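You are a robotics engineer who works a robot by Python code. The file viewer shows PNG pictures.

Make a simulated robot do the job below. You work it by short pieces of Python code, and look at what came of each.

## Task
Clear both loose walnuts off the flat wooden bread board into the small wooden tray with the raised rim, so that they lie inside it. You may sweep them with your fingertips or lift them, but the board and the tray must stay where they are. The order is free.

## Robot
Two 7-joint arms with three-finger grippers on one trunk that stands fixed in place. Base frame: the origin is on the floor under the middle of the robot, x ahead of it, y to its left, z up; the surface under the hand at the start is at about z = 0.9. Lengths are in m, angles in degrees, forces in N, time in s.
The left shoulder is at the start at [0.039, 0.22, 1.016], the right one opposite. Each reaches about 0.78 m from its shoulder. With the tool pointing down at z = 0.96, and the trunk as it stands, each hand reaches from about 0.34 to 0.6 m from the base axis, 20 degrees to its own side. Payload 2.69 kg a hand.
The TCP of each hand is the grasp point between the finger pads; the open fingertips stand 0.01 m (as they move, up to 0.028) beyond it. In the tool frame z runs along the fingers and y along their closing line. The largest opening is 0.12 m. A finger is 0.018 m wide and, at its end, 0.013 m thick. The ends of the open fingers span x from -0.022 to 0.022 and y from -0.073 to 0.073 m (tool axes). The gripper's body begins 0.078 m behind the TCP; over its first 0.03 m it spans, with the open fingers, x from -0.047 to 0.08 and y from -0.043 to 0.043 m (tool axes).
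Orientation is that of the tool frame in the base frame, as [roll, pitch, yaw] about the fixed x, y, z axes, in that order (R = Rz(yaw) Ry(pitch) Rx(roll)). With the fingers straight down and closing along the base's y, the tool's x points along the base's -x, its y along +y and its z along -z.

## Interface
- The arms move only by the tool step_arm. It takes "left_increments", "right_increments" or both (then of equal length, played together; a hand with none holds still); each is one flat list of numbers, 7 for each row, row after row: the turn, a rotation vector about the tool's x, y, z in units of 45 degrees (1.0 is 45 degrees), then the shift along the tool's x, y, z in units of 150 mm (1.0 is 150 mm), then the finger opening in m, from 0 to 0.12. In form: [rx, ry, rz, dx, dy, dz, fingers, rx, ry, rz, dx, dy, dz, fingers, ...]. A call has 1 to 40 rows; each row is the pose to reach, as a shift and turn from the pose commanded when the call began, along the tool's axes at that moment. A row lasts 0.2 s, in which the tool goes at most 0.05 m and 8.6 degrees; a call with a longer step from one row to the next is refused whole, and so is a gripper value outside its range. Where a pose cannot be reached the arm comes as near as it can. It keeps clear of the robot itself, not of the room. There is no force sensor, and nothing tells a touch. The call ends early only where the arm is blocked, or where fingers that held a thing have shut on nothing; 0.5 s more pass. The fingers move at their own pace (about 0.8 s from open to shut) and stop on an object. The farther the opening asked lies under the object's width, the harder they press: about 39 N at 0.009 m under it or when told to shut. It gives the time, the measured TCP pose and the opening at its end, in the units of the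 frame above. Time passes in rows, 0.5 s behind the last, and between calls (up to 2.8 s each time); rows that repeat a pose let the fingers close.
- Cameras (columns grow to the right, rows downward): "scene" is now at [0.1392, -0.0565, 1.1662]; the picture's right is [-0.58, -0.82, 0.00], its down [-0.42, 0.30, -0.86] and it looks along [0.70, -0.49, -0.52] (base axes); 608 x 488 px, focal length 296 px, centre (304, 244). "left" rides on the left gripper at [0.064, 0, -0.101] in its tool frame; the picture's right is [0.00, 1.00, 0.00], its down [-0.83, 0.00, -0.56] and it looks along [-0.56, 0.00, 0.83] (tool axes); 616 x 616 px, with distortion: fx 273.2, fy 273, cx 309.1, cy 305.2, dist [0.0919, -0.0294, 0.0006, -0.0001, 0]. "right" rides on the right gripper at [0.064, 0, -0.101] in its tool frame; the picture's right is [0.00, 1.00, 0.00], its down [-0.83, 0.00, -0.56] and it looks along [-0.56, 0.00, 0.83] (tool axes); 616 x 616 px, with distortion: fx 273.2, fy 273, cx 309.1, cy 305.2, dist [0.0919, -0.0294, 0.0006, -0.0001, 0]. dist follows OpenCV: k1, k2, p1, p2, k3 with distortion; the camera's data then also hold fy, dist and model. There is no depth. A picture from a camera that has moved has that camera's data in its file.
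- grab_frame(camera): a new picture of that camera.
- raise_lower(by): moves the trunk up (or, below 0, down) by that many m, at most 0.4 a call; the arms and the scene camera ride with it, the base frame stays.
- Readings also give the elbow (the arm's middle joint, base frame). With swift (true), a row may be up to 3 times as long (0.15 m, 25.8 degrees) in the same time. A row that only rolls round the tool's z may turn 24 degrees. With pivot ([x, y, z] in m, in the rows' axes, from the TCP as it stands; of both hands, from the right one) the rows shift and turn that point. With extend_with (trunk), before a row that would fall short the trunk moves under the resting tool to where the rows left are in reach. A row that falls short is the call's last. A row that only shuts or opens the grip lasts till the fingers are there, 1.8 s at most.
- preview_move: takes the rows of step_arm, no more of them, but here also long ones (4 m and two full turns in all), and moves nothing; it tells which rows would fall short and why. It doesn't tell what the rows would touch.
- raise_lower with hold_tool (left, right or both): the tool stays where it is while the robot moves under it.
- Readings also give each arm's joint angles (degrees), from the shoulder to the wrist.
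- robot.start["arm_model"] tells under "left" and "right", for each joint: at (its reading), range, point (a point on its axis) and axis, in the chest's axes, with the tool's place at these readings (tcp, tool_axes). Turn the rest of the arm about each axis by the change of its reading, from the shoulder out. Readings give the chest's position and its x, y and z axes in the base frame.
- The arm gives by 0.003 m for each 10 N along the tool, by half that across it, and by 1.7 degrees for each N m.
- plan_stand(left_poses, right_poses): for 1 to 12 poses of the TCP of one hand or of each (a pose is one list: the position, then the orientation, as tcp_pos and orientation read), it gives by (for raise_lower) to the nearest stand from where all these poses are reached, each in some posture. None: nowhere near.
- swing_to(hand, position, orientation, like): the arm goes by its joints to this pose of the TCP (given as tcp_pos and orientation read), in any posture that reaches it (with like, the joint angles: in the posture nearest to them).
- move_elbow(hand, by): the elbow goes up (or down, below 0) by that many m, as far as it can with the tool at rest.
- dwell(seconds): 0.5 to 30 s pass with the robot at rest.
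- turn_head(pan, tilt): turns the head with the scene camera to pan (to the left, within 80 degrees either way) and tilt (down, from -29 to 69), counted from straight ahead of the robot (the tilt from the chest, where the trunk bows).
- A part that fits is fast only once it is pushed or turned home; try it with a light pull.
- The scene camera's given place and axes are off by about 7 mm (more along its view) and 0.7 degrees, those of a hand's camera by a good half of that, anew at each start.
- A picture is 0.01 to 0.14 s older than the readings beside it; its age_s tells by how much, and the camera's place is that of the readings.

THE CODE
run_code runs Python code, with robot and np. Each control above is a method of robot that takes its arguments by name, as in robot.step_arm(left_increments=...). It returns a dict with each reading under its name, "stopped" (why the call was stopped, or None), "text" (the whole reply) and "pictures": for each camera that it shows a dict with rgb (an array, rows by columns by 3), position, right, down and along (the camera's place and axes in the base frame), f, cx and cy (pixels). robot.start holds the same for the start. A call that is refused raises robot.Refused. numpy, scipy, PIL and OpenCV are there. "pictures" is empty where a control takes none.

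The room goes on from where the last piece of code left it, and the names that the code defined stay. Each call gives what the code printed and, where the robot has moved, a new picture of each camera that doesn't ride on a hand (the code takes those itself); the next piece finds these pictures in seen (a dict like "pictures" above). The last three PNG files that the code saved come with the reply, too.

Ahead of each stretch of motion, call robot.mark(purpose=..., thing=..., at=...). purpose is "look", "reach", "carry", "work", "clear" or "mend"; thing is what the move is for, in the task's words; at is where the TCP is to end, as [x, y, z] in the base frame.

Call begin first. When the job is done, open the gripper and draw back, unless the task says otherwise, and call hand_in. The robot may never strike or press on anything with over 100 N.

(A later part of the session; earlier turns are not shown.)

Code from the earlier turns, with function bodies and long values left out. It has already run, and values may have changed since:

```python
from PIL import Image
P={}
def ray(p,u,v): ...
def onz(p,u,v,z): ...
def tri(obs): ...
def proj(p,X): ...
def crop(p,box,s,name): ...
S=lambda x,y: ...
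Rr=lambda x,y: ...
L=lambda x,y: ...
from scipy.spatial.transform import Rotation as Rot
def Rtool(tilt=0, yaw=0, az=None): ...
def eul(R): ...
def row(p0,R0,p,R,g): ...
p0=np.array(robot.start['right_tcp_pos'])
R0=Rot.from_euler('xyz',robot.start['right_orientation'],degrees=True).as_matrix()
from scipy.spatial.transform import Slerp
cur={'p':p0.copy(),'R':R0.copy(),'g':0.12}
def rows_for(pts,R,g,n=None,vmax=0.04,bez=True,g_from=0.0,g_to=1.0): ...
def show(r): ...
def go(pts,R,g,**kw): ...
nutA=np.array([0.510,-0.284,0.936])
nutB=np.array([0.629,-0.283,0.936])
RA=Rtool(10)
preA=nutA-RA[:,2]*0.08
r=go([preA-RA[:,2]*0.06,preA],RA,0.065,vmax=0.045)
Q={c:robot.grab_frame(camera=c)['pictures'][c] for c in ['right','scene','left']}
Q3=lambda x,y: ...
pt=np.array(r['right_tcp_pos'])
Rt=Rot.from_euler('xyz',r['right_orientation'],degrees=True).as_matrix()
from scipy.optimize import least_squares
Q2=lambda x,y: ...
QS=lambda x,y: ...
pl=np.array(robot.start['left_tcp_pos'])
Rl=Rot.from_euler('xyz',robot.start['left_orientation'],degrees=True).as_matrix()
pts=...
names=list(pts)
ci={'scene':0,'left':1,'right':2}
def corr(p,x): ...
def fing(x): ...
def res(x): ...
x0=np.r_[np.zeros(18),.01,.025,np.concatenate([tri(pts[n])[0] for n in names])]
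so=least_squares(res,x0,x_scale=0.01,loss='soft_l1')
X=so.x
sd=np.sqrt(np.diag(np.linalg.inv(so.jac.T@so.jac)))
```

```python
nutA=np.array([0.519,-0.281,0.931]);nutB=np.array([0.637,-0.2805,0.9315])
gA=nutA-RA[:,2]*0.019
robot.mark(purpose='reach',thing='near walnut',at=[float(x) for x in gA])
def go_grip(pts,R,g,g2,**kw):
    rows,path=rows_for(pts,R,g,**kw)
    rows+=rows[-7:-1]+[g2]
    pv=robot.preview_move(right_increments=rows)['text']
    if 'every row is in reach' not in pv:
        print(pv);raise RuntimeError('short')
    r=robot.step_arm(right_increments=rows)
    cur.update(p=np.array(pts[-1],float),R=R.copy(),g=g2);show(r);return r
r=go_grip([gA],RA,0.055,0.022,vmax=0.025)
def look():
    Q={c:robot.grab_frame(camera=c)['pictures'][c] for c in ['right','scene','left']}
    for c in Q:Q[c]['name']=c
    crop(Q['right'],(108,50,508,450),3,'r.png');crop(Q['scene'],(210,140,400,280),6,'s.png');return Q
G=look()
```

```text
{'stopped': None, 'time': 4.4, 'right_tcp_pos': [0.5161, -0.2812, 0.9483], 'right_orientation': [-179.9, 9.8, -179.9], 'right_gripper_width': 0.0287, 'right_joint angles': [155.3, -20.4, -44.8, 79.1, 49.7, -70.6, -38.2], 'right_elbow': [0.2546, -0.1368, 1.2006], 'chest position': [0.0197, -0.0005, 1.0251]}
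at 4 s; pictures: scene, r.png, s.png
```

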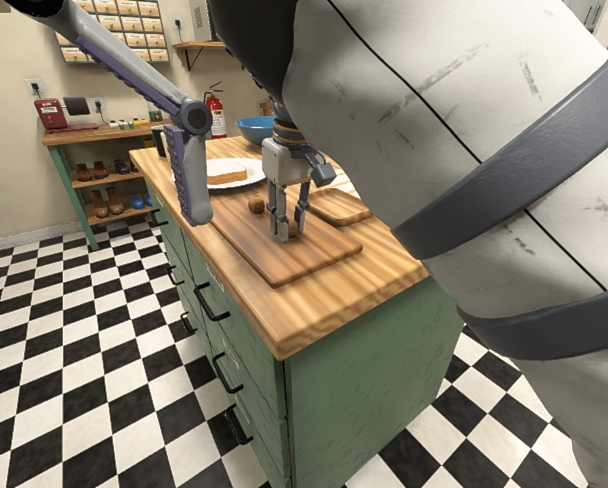

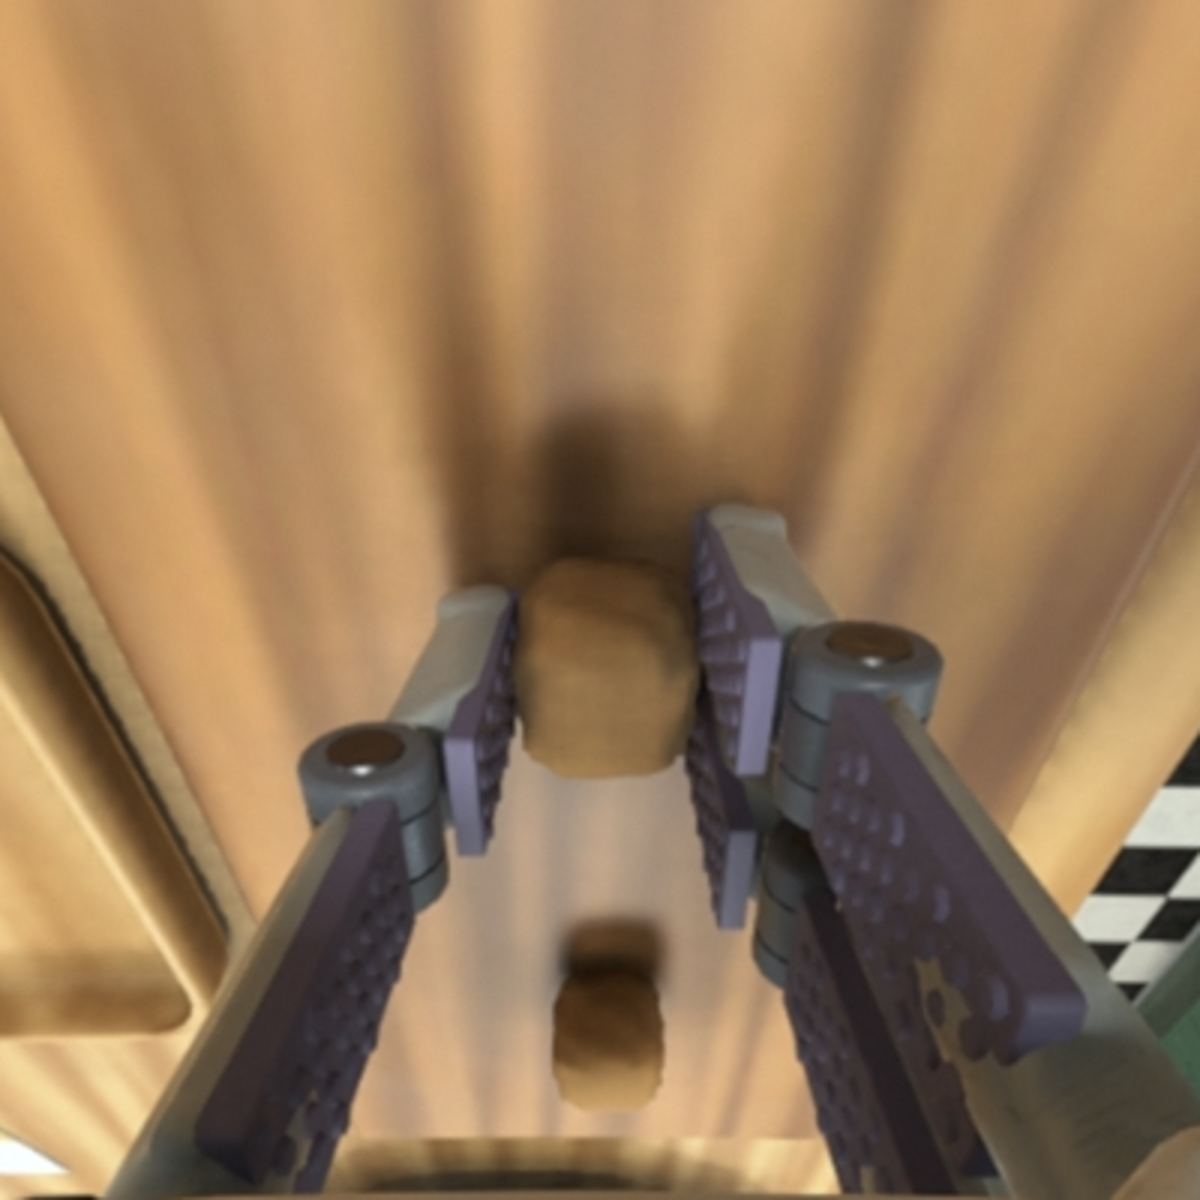

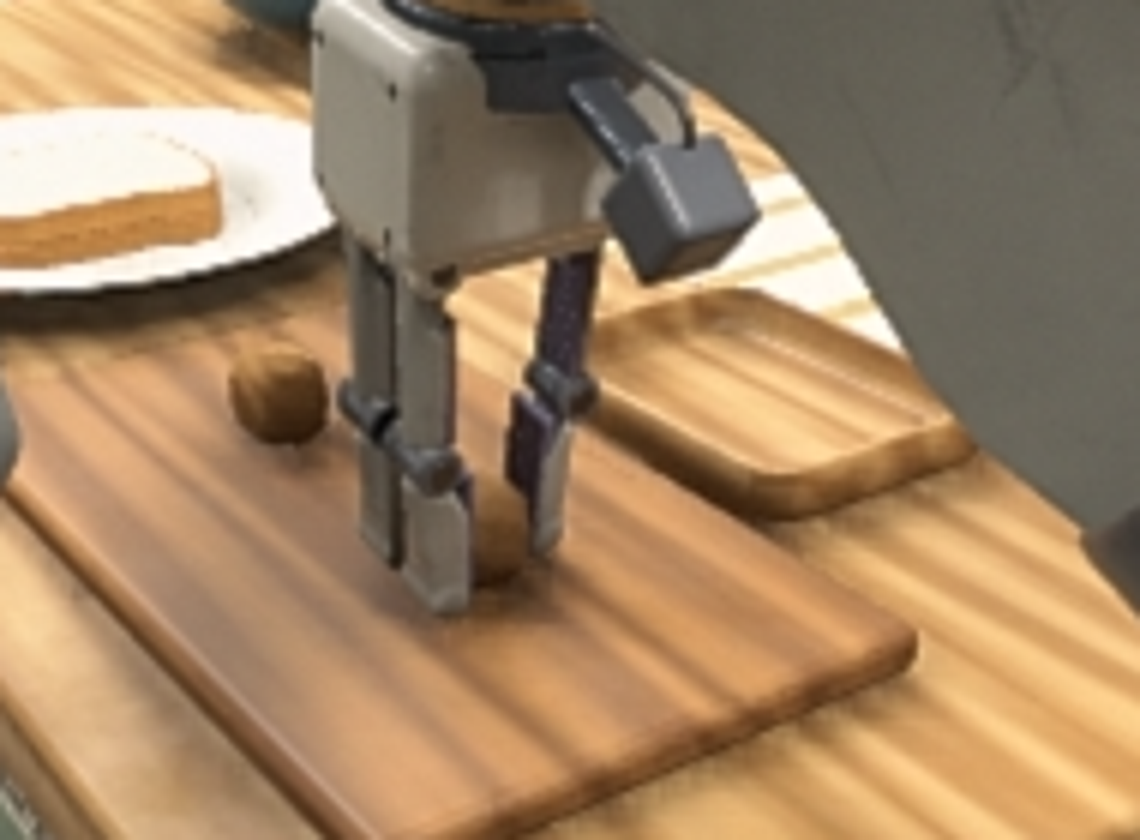

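```python
C=lambda o:(corr(o[0],X),o[1],o[2])
G3=lambda x,y:(G['right'],108+x/3-.5,50+y/3-.5)
for z in (0.895,0.9,0.905,0.91):
    print(z,'fillet',onz(*C(S(900,357)),z),onz(*C(Q2(130,570)),z))
print('table corner',tri([C(o) for o in [(P['scene'],279,348),(P['right'],604,142),L(775,120)]]))
print('towel corner',tri([C(o) for o in [S(1090,421),(P['right'],248,287)]]),tri([C(o) for o in [S(655,243),Rr(103,855)]]))
print('B',tri([C(o) for o in pts['B']+[G3(608,1040)]]))
print('A',tri([C(o) for o in pts['A']+[G3(608,668)]]))
RT=Rtool(18)
rows,path=rows_for([gA+[0,0,0.075],[0.585,-0.4395,1.03],[0.599,-0.4395,0.94]],RT,0.022)
print(path,robot.preview_move(right_increments=rows)['text'])
```

```text
0.895 fillet [ 0.6045 -0.5085  0.895 ] [ 0.5951 -0.5169  0.895 ]
0.9 fillet [ 0.596  -0.5001  0.9   ] [ 0.5909 -0.5113  0.9   ]
0.905 fillet [ 0.5875 -0.4917  0.905 ] [ 0.5866 -0.5058  0.905 ]
0.91 fillet [ 0.579  -0.4832  0.91  ] [ 0.5824 -0.5003  0.91  ]
table corner (array([ 0.3417, -0.1509,  0.8903]), [0.003, 0.0008, 0.0028])
towel corner (array([ 0.4951, -0.513 ,  0.9033]), [0.0018, 0.0018]) (array([ 0.7911, -0.495 ,  0.9037]), [0.0012, 0.0012])
B (array([ 0.6383, -0.2808,  0.9319]), [0.0001, 0.0008, 0.0003, 0.0005, 0.0003, 0.001])
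A (array([ 0.52  , -0.2815,  0.9309]), [0.0003, 0.0006, 0.0005, 0.0003, 0.0013])
[[ 0.5159 -0.2814  0.9564]
 [ 0.5184 -0.2872  0.9735]
 [ 0.5264 -0.3049  0.9919]
 [ 0.5391 -0.3326  1.0037]
 [ 0.5543 -0.3647  1.0066]
 [ 0.5699 -0.396   1.0001]
 [ 0.5838 -0.4211  0.9847]
 [ 0.5934 -0.4352  0.9639]
 [ 0.5978 -0.4392  0.9466]
 [ 0.599  -0.4395  0.94  ]] every row is in reach
at 4 s; pictures: scene
```

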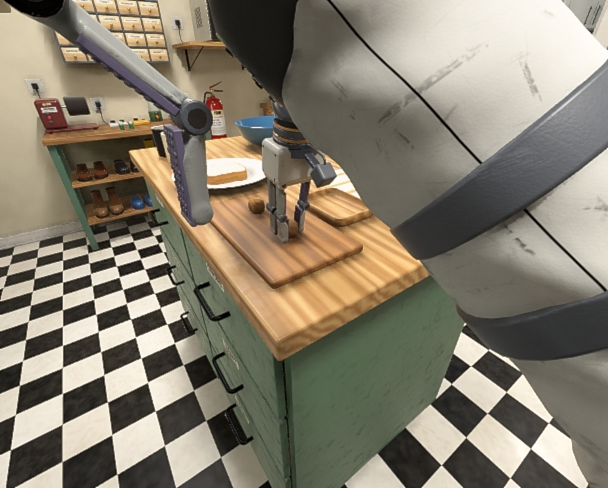

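```python
tA=np.array([0.598,-0.4395,0.944])
robot.mark(purpose='carry',thing='near walnut into the tray',at=[float(x) for x in tA])
r=go([gA+[0,0,0.07],[0.585,-0.4395,1.025],tA],RT,0.022,n=11)
H=look()
```

```text
{'stopped': None, 'time': 7.0, 'right_tcp_pos': [0.5994, -0.4413, 0.9452], 'right_orientation': [-179.7, 17.8, -180.0], 'right_gripper_width': 0.0287, 'right_joint angles': [136.5, 13.7, -45.6, 28.6, 44.4, -77.1, -33.7], 'right_elbow': [0.2967, -0.3082, 1.1197], 'chest position': [0.0197, -0.0005, 1.0251]}
at 7 s; pictures: scene, r.png, s.png
```

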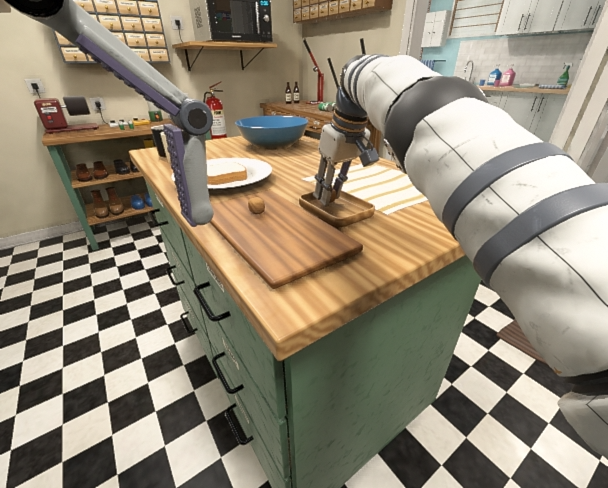

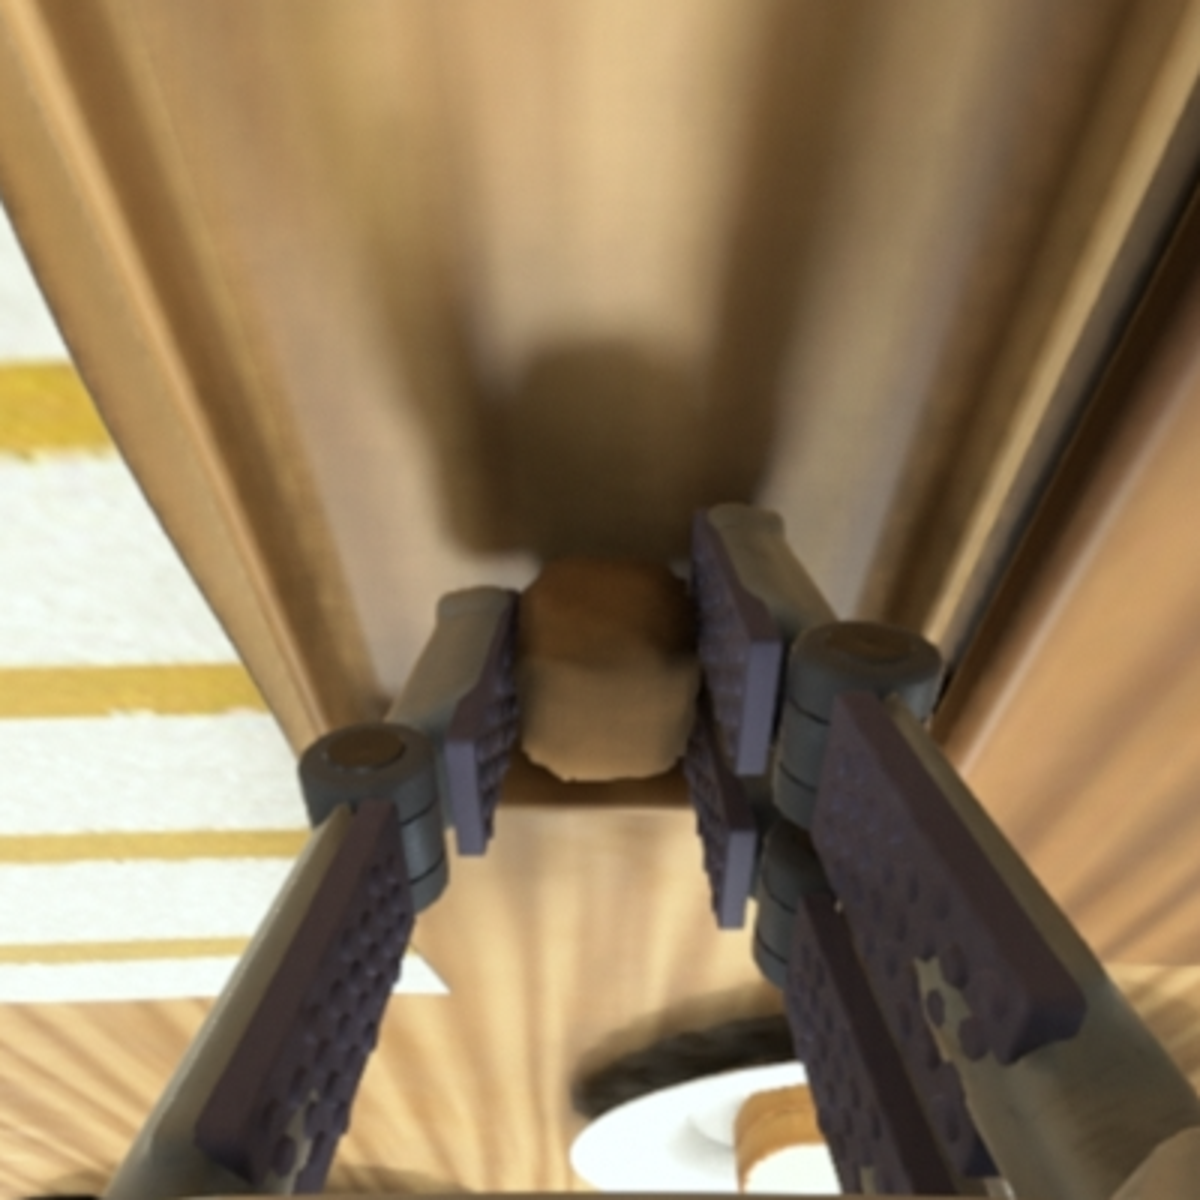

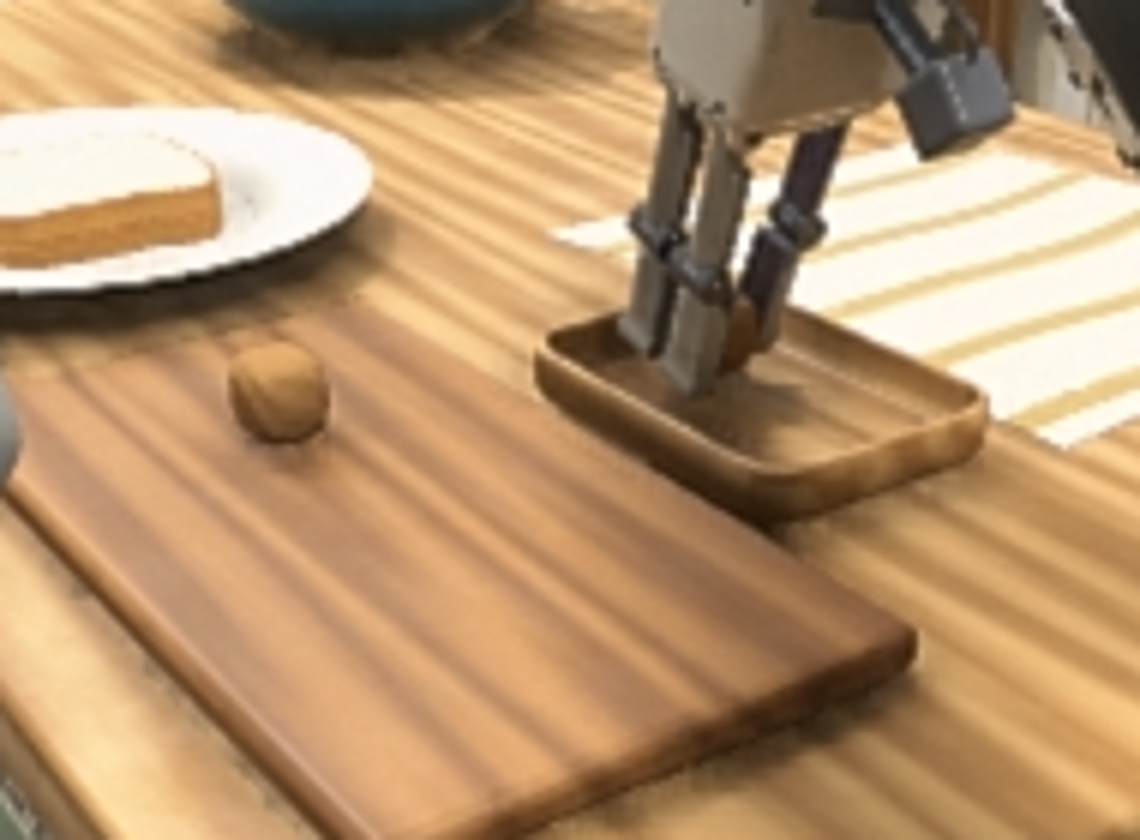

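```python
tA2=tA+[0.0,0,-0.0062]
robot.mark(purpose='carry',thing='near walnut into the tray',at=[float(x) for x in tA2])
r=go([tA2],RT,0.022,n=2)
robot.mark(purpose='clear',thing='near walnut',at=[float(x) for x in tA2])
r=robot.step_arm(right_increments=[0,0,0,0,0,0,0.05]);cur['g']=0.05;show(r)
H2=look();Image.open('r.png').save('r0.png')
nutB=np.array([0.638,-0.2805,0.9315])
gB=nutB-RT[:,2]*0.0198
preB=gB-RT[:,2]*0.04
robot.mark(purpose='reach',thing='far walnut',at=[float(x) for x in preB])
r=go([tA2-RT[:,2]*0.075,tA2-RT[:,2]*0.09+[0,0.01,0],preB-RT[:,2]*0.045,preB],RT,0.055,n=10,g_from=0.3,g_to=0.35)
J=look()
```

```text
{'stopped': None, 'time': 7.7, 'right_tcp_pos': [0.599, -0.4395, 0.9377], 'right_orientation': [-179.7, 17.8, -179.8], 'right_gripper_width': 0.0287, 'right_joint angles': [136.6, 13.0, -45.3, 30.7, 44.5, -75.7, -34.4], 'right_elbow': [0.3007, -0.3062, 1.1208], 'chest position': [0.0198, -0.0005, 1.0251]}
{'stopped': None, 'time': 8.5, 'right_tcp_pos': [0.5992, -0.4391, 0.9382], 'right_orientation': [-179.7, 18.0, -179.9], 'right_gripper_width': 0.0506, 'right_joint angles': [137.3, 12.4, -45.3, 32.4, 44.5, -74.8, -35.1], 'right_elbow': [0.2989, -0.3011, 1.1279], 'chest position': [0.0197, -0.0004, 1.0251]}
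{'stopped': None, 'time': 10.8, 'right_tcp_pos': [0.6201, -0.2804, 0.9872], 'right_orientation': [-179.7, 17.9, -180.0], 'right_gripper_width': 0.0553, 'right_joint angles': [143.0, -7.1, -45.6, 38.5, 46.7, -77.5, -20.7], 'right_elbow': [0.2965, -0.2039, 1.1571], 'chest position': [0.0193, -0.0005, 1.0234]}
at 11 s; pictures: scene, r0.png, r.png, s.png
```

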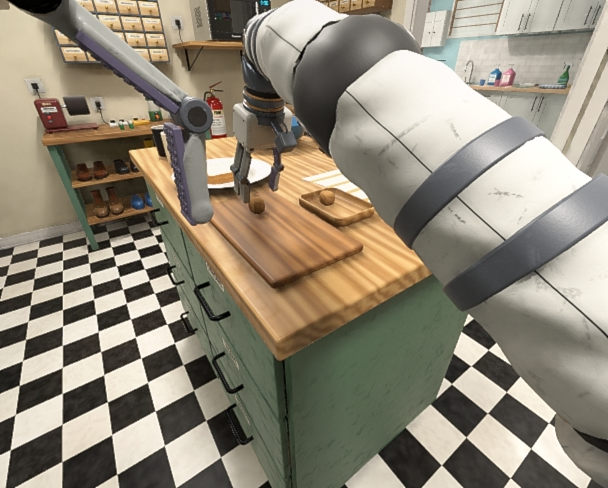

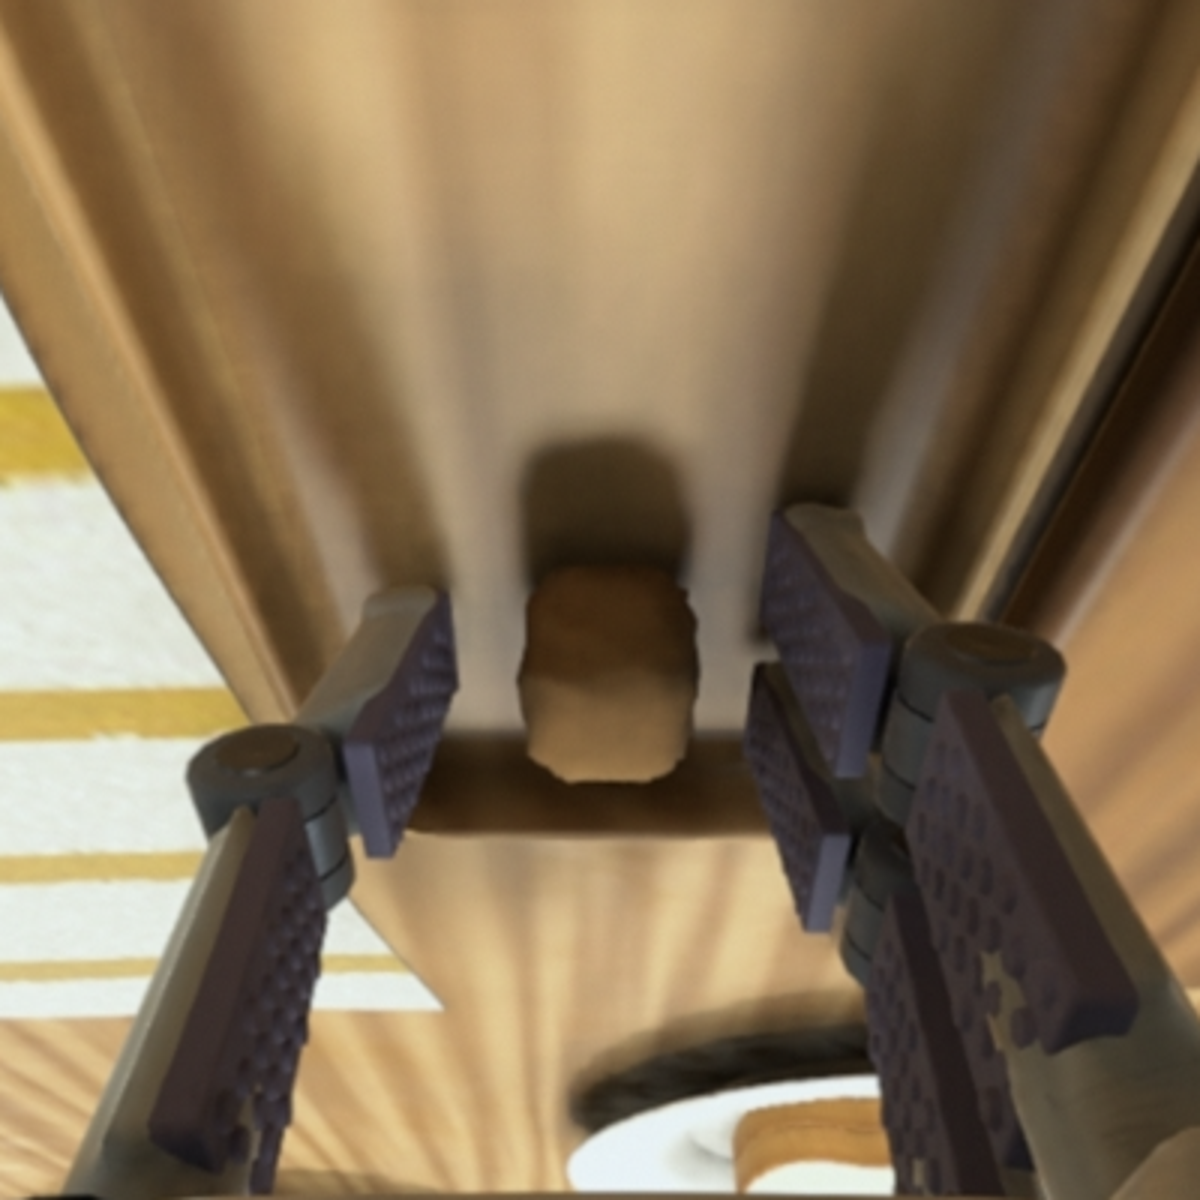

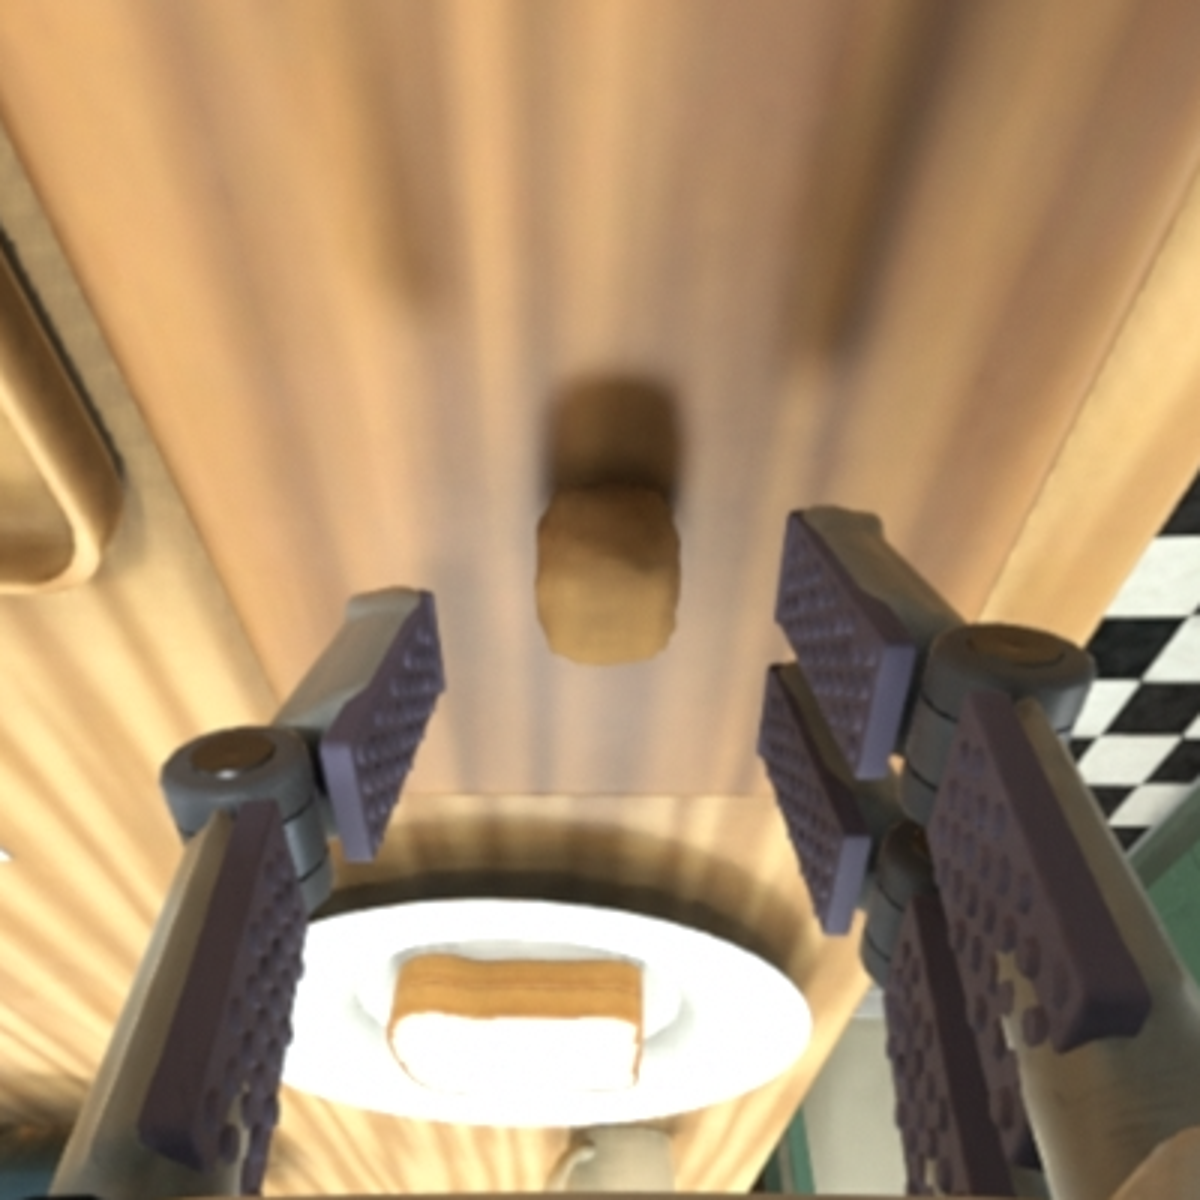

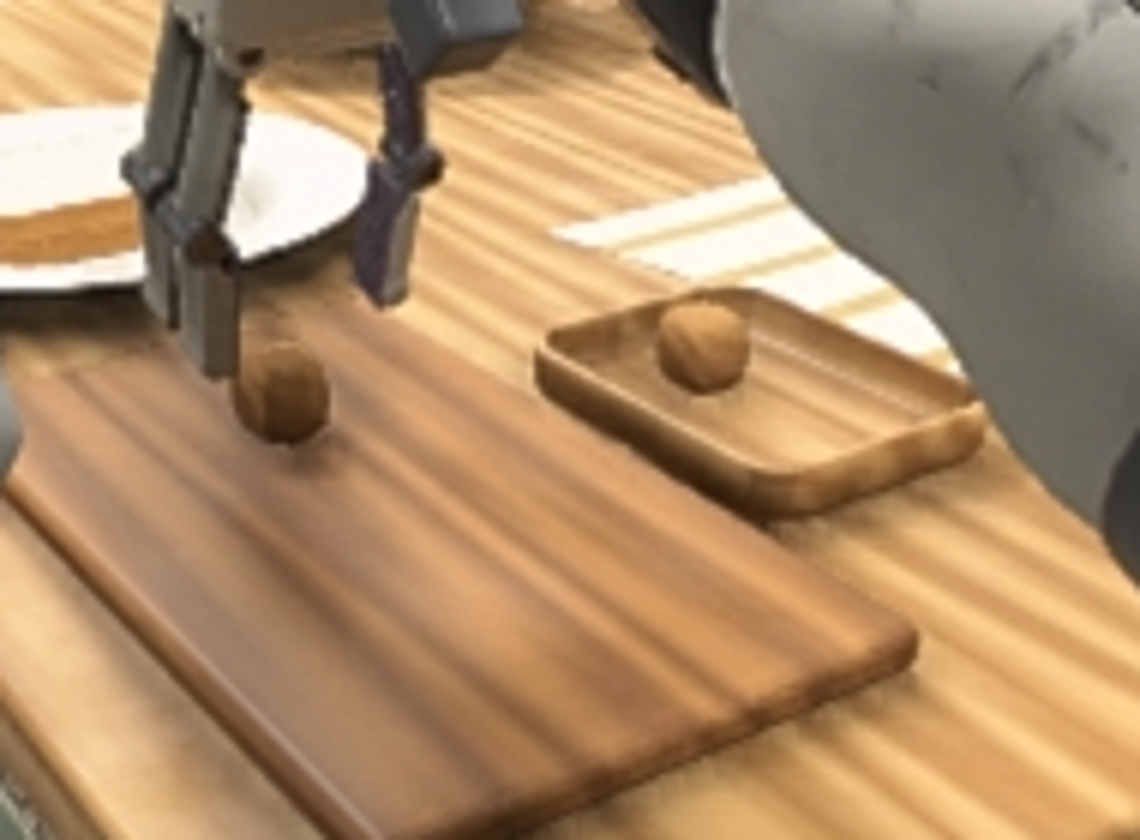

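```python
J3=lambda x,y:(J['right'],108+x/3-.5,50+y/3-.5)
b,e=tri([C(o) for o in pts['B']+[G3(608,1040),J3(608,574)]]);print(b,e,onz(*C(J3(608,574)),0.9315))
assert np.linalg.norm(b-nutB)<0.003
robot.mark(purpose='reach',thing='far walnut',at=[float(x) for x in gB])
r=go_grip([gB],RT,0.055,0.022,n=3)
K=look()
```

```text
[ 0.6384 -0.2809  0.9318] [0.0002, 0.0009, 0.0004, 0.0006, 0.0003, 0.0009, 0.0007] [ 0.6384 -0.2816  0.9315]
{'stopped': None, 'time': 12.7, 'right_tcp_pos': [0.6325, -0.2813, 0.9487], 'right_orientation': [-179.7, 17.9, -180.0], 'right_gripper_width': 0.0284, 'right_joint angles': [138.8, -6.4, -44.3, 37.6, 46.8, -73.6, -20.4], 'right_elbow': [0.306, -0.2073, 1.1339], 'chest position': [0.0193, -0.0005, 1.0234]}
at 13 s; pictures: scene, r.png, s.png
```

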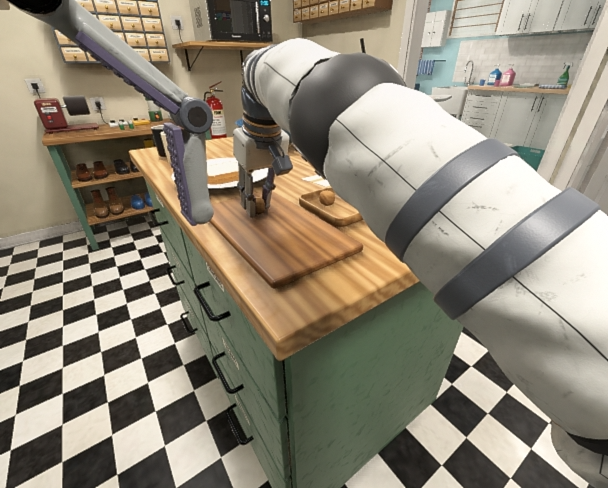

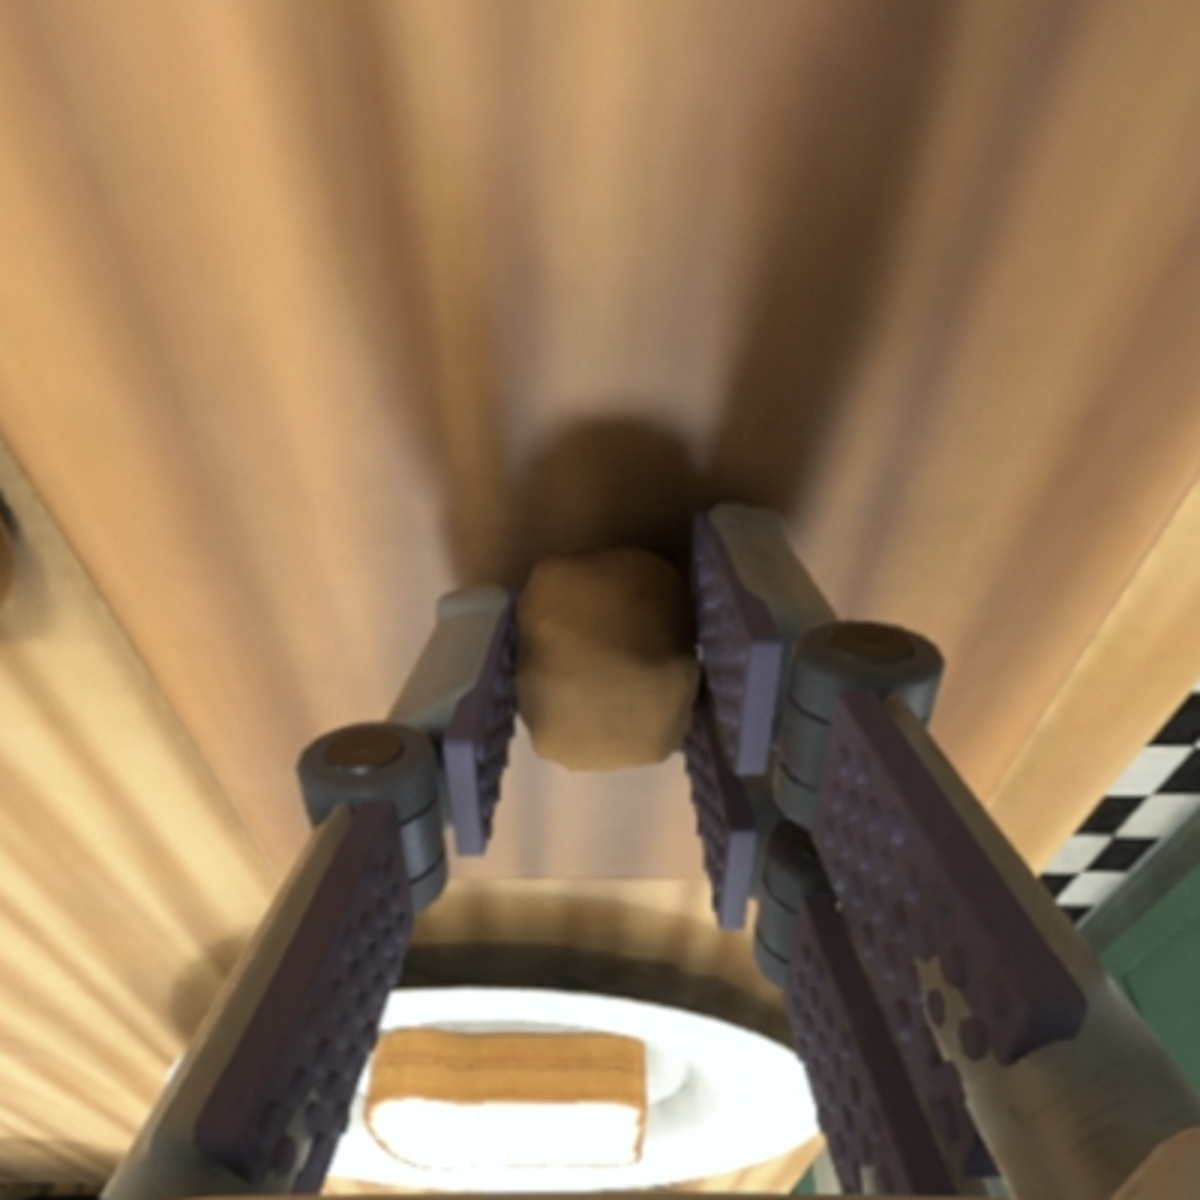

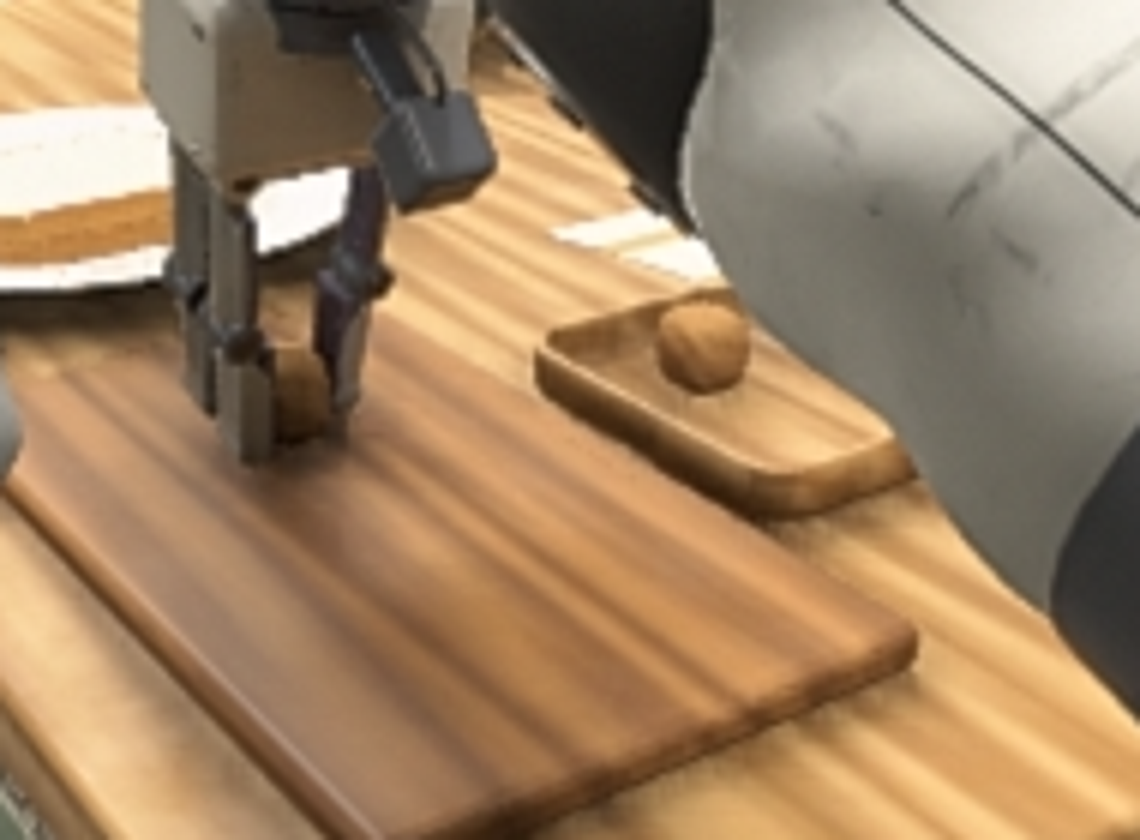

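```python
tB=np.array([0.549,-0.4395,0.9385])
robot.mark(purpose='carry',thing='far walnut into the tray',at=[float(x) for x in tB])
print(rows_for([gB+[-0.008,0,0.07],tB+[0,0,0.09],tB],RT,0.022,n=12)[1])
r=go([gB+[-0.008,0,0.07],tB+[0,0,0.09],tB],RT,0.022,n=12)
M=look()
```

```text
[[ 0.6312 -0.2807  0.955 ]
 [ 0.6284 -0.2839  0.9672]
 [ 0.6217 -0.2944  0.9823]
 [ 0.6115 -0.3129  0.9948]
 [ 0.5991 -0.3368  1.0024]
 [ 0.5859 -0.3631  1.0043]
 [ 0.573  -0.3894  1.0002]
 [ 0.5618 -0.4126  0.9896]
 [ 0.5539 -0.4292  0.9734]
 [ 0.5501 -0.4373  0.956 ]
 [ 0.5491 -0.4394  0.9432]
 [ 0.549  -0.4395  0.9385]]
{'stopped': None, 'time': 15.5, 'right_tcp_pos': [0.5505, -0.4405, 0.9386], 'right_orientation': [-179.7, 18.1, -179.9], 'right_gripper_width': 0.0284, 'right_joint angles': [148.4, 4.4, -48.0, 61.0, 48.0, -66.0, -48.5], 'right_elbow': [0.2798, -0.2665, 1.178], 'chest position': [0.0192, -0.0005, 1.0234]}
at 16 s; pictures: scene, r.png, s.png
```

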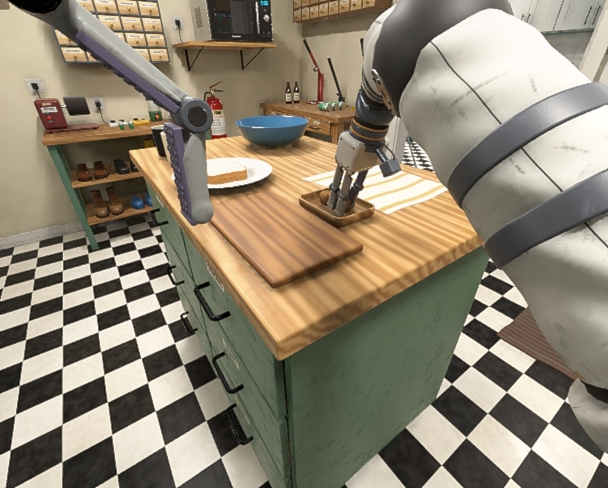

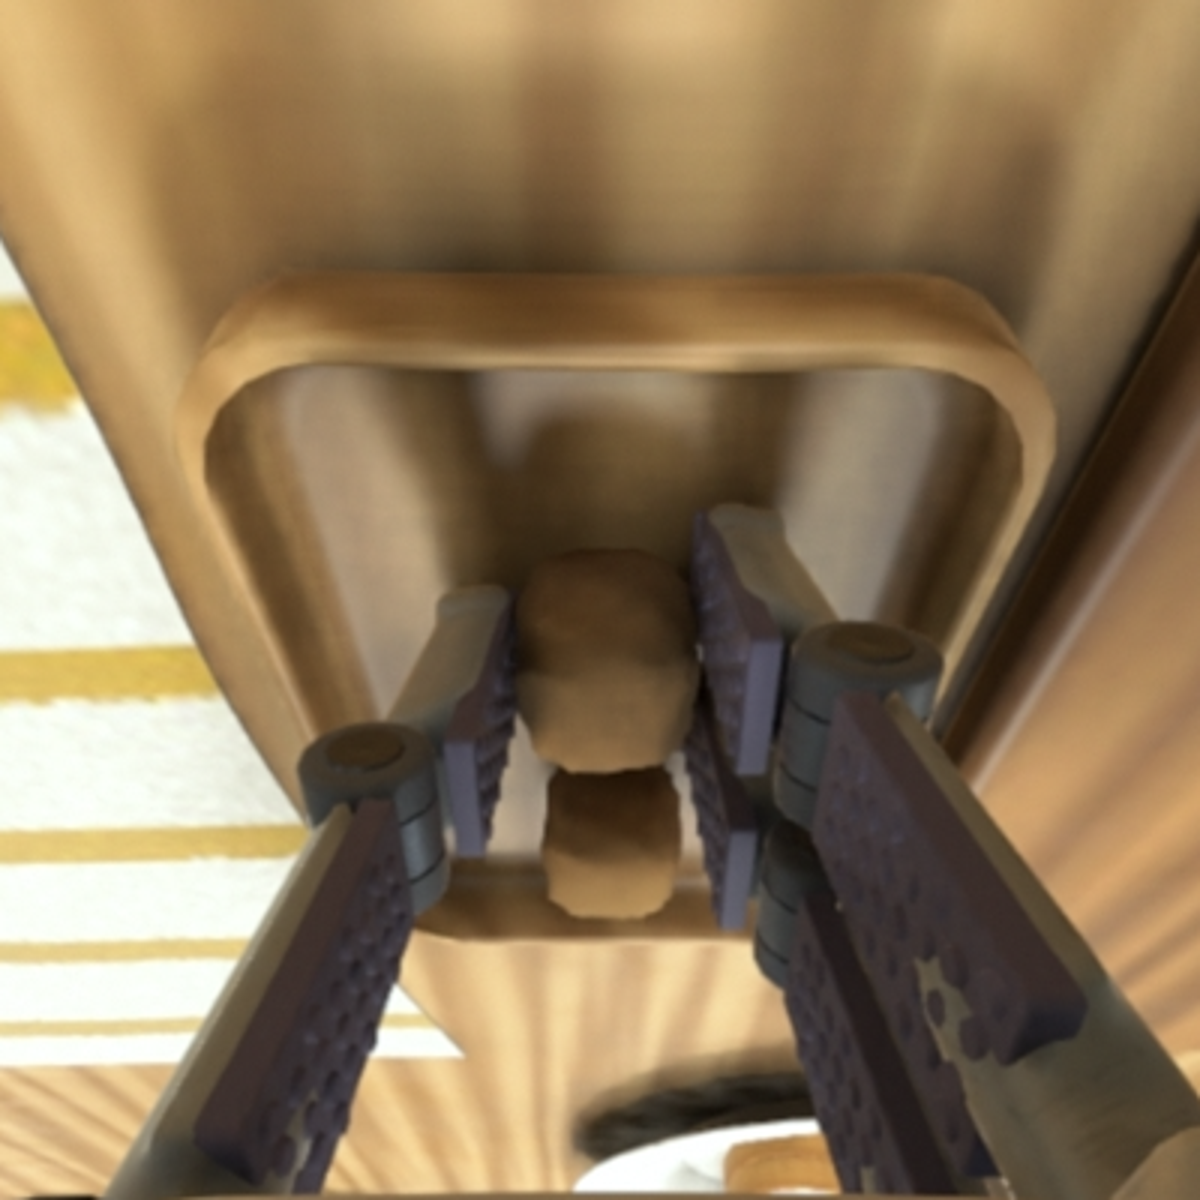

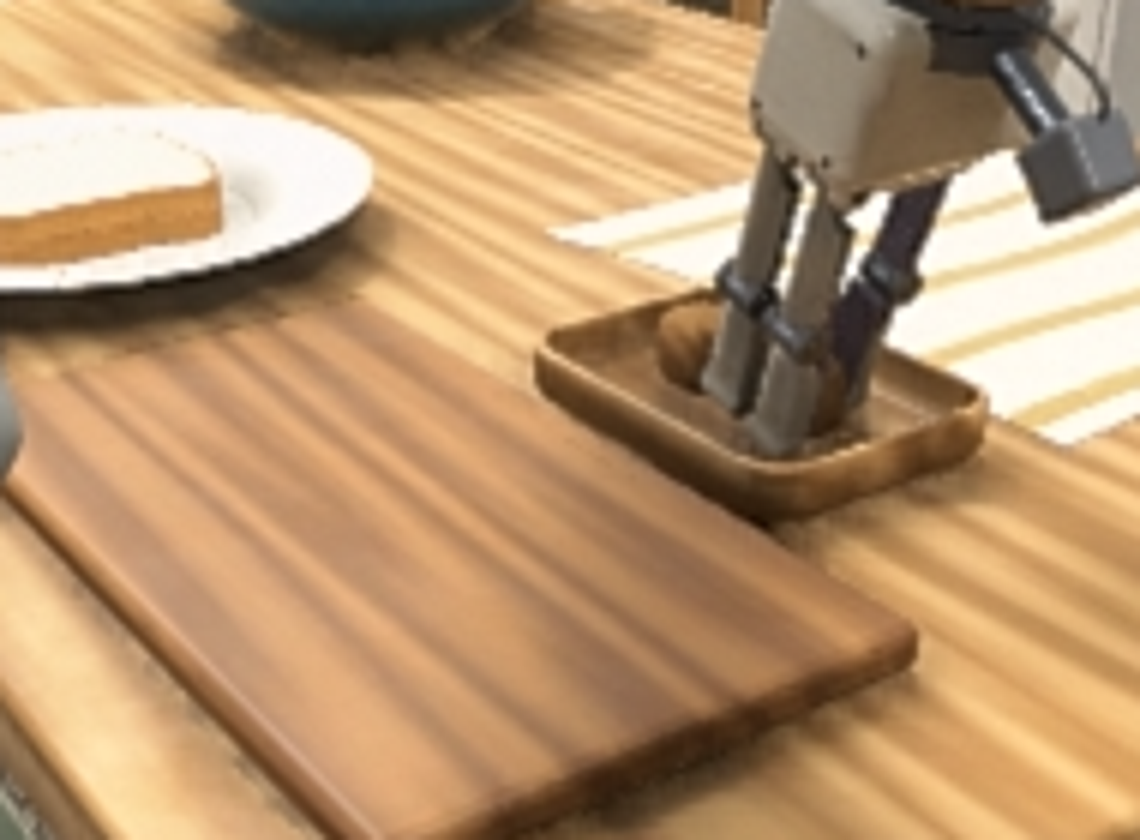

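```python
end=np.array([0.485,-0.4395,1.085])
robot.mark(purpose='clear',thing='far walnut',at=[float(x) for x in end])
r=robot.step_arm(right_increments=[0,0,0,0,0,0,0.05]);cur['g']=0.05
r=go([tB+[-0.012,0,0.08],end],Rtool(10),0.12,n=7,g_from=0.4,g_to=0.9)
N=look()
a=Image.fromarray(P['scene']['rgb']).crop((170,100,510,300)).resize((1020,600),Image.BICUBIC)
b=Image.fromarray(N['scene']['rgb']).crop((170,100,510,300)).resize((1020,600),Image.BICUBIC)
Image.fromarray(np.vstack([np.array(a),np.array(b)])).save('s.png')
```

```text
{'stopped': None, 'time': 18.4, 'right_tcp_pos': [0.4848, -0.439, 1.085], 'right_orientation': [-179.7, 10.2, -180.0], 'right_gripper_width': 0.1195, 'right_joint angles': [158.7, 7.9, -53.5, 42.0, 35.9, -95.1, -39.7], 'right_elbow': [0.2451, -0.2824, 1.2195], 'chest position': [0.0193, -0.0005, 1.0233]}
at 18 s; pictures: scene, r.png, s.png
```

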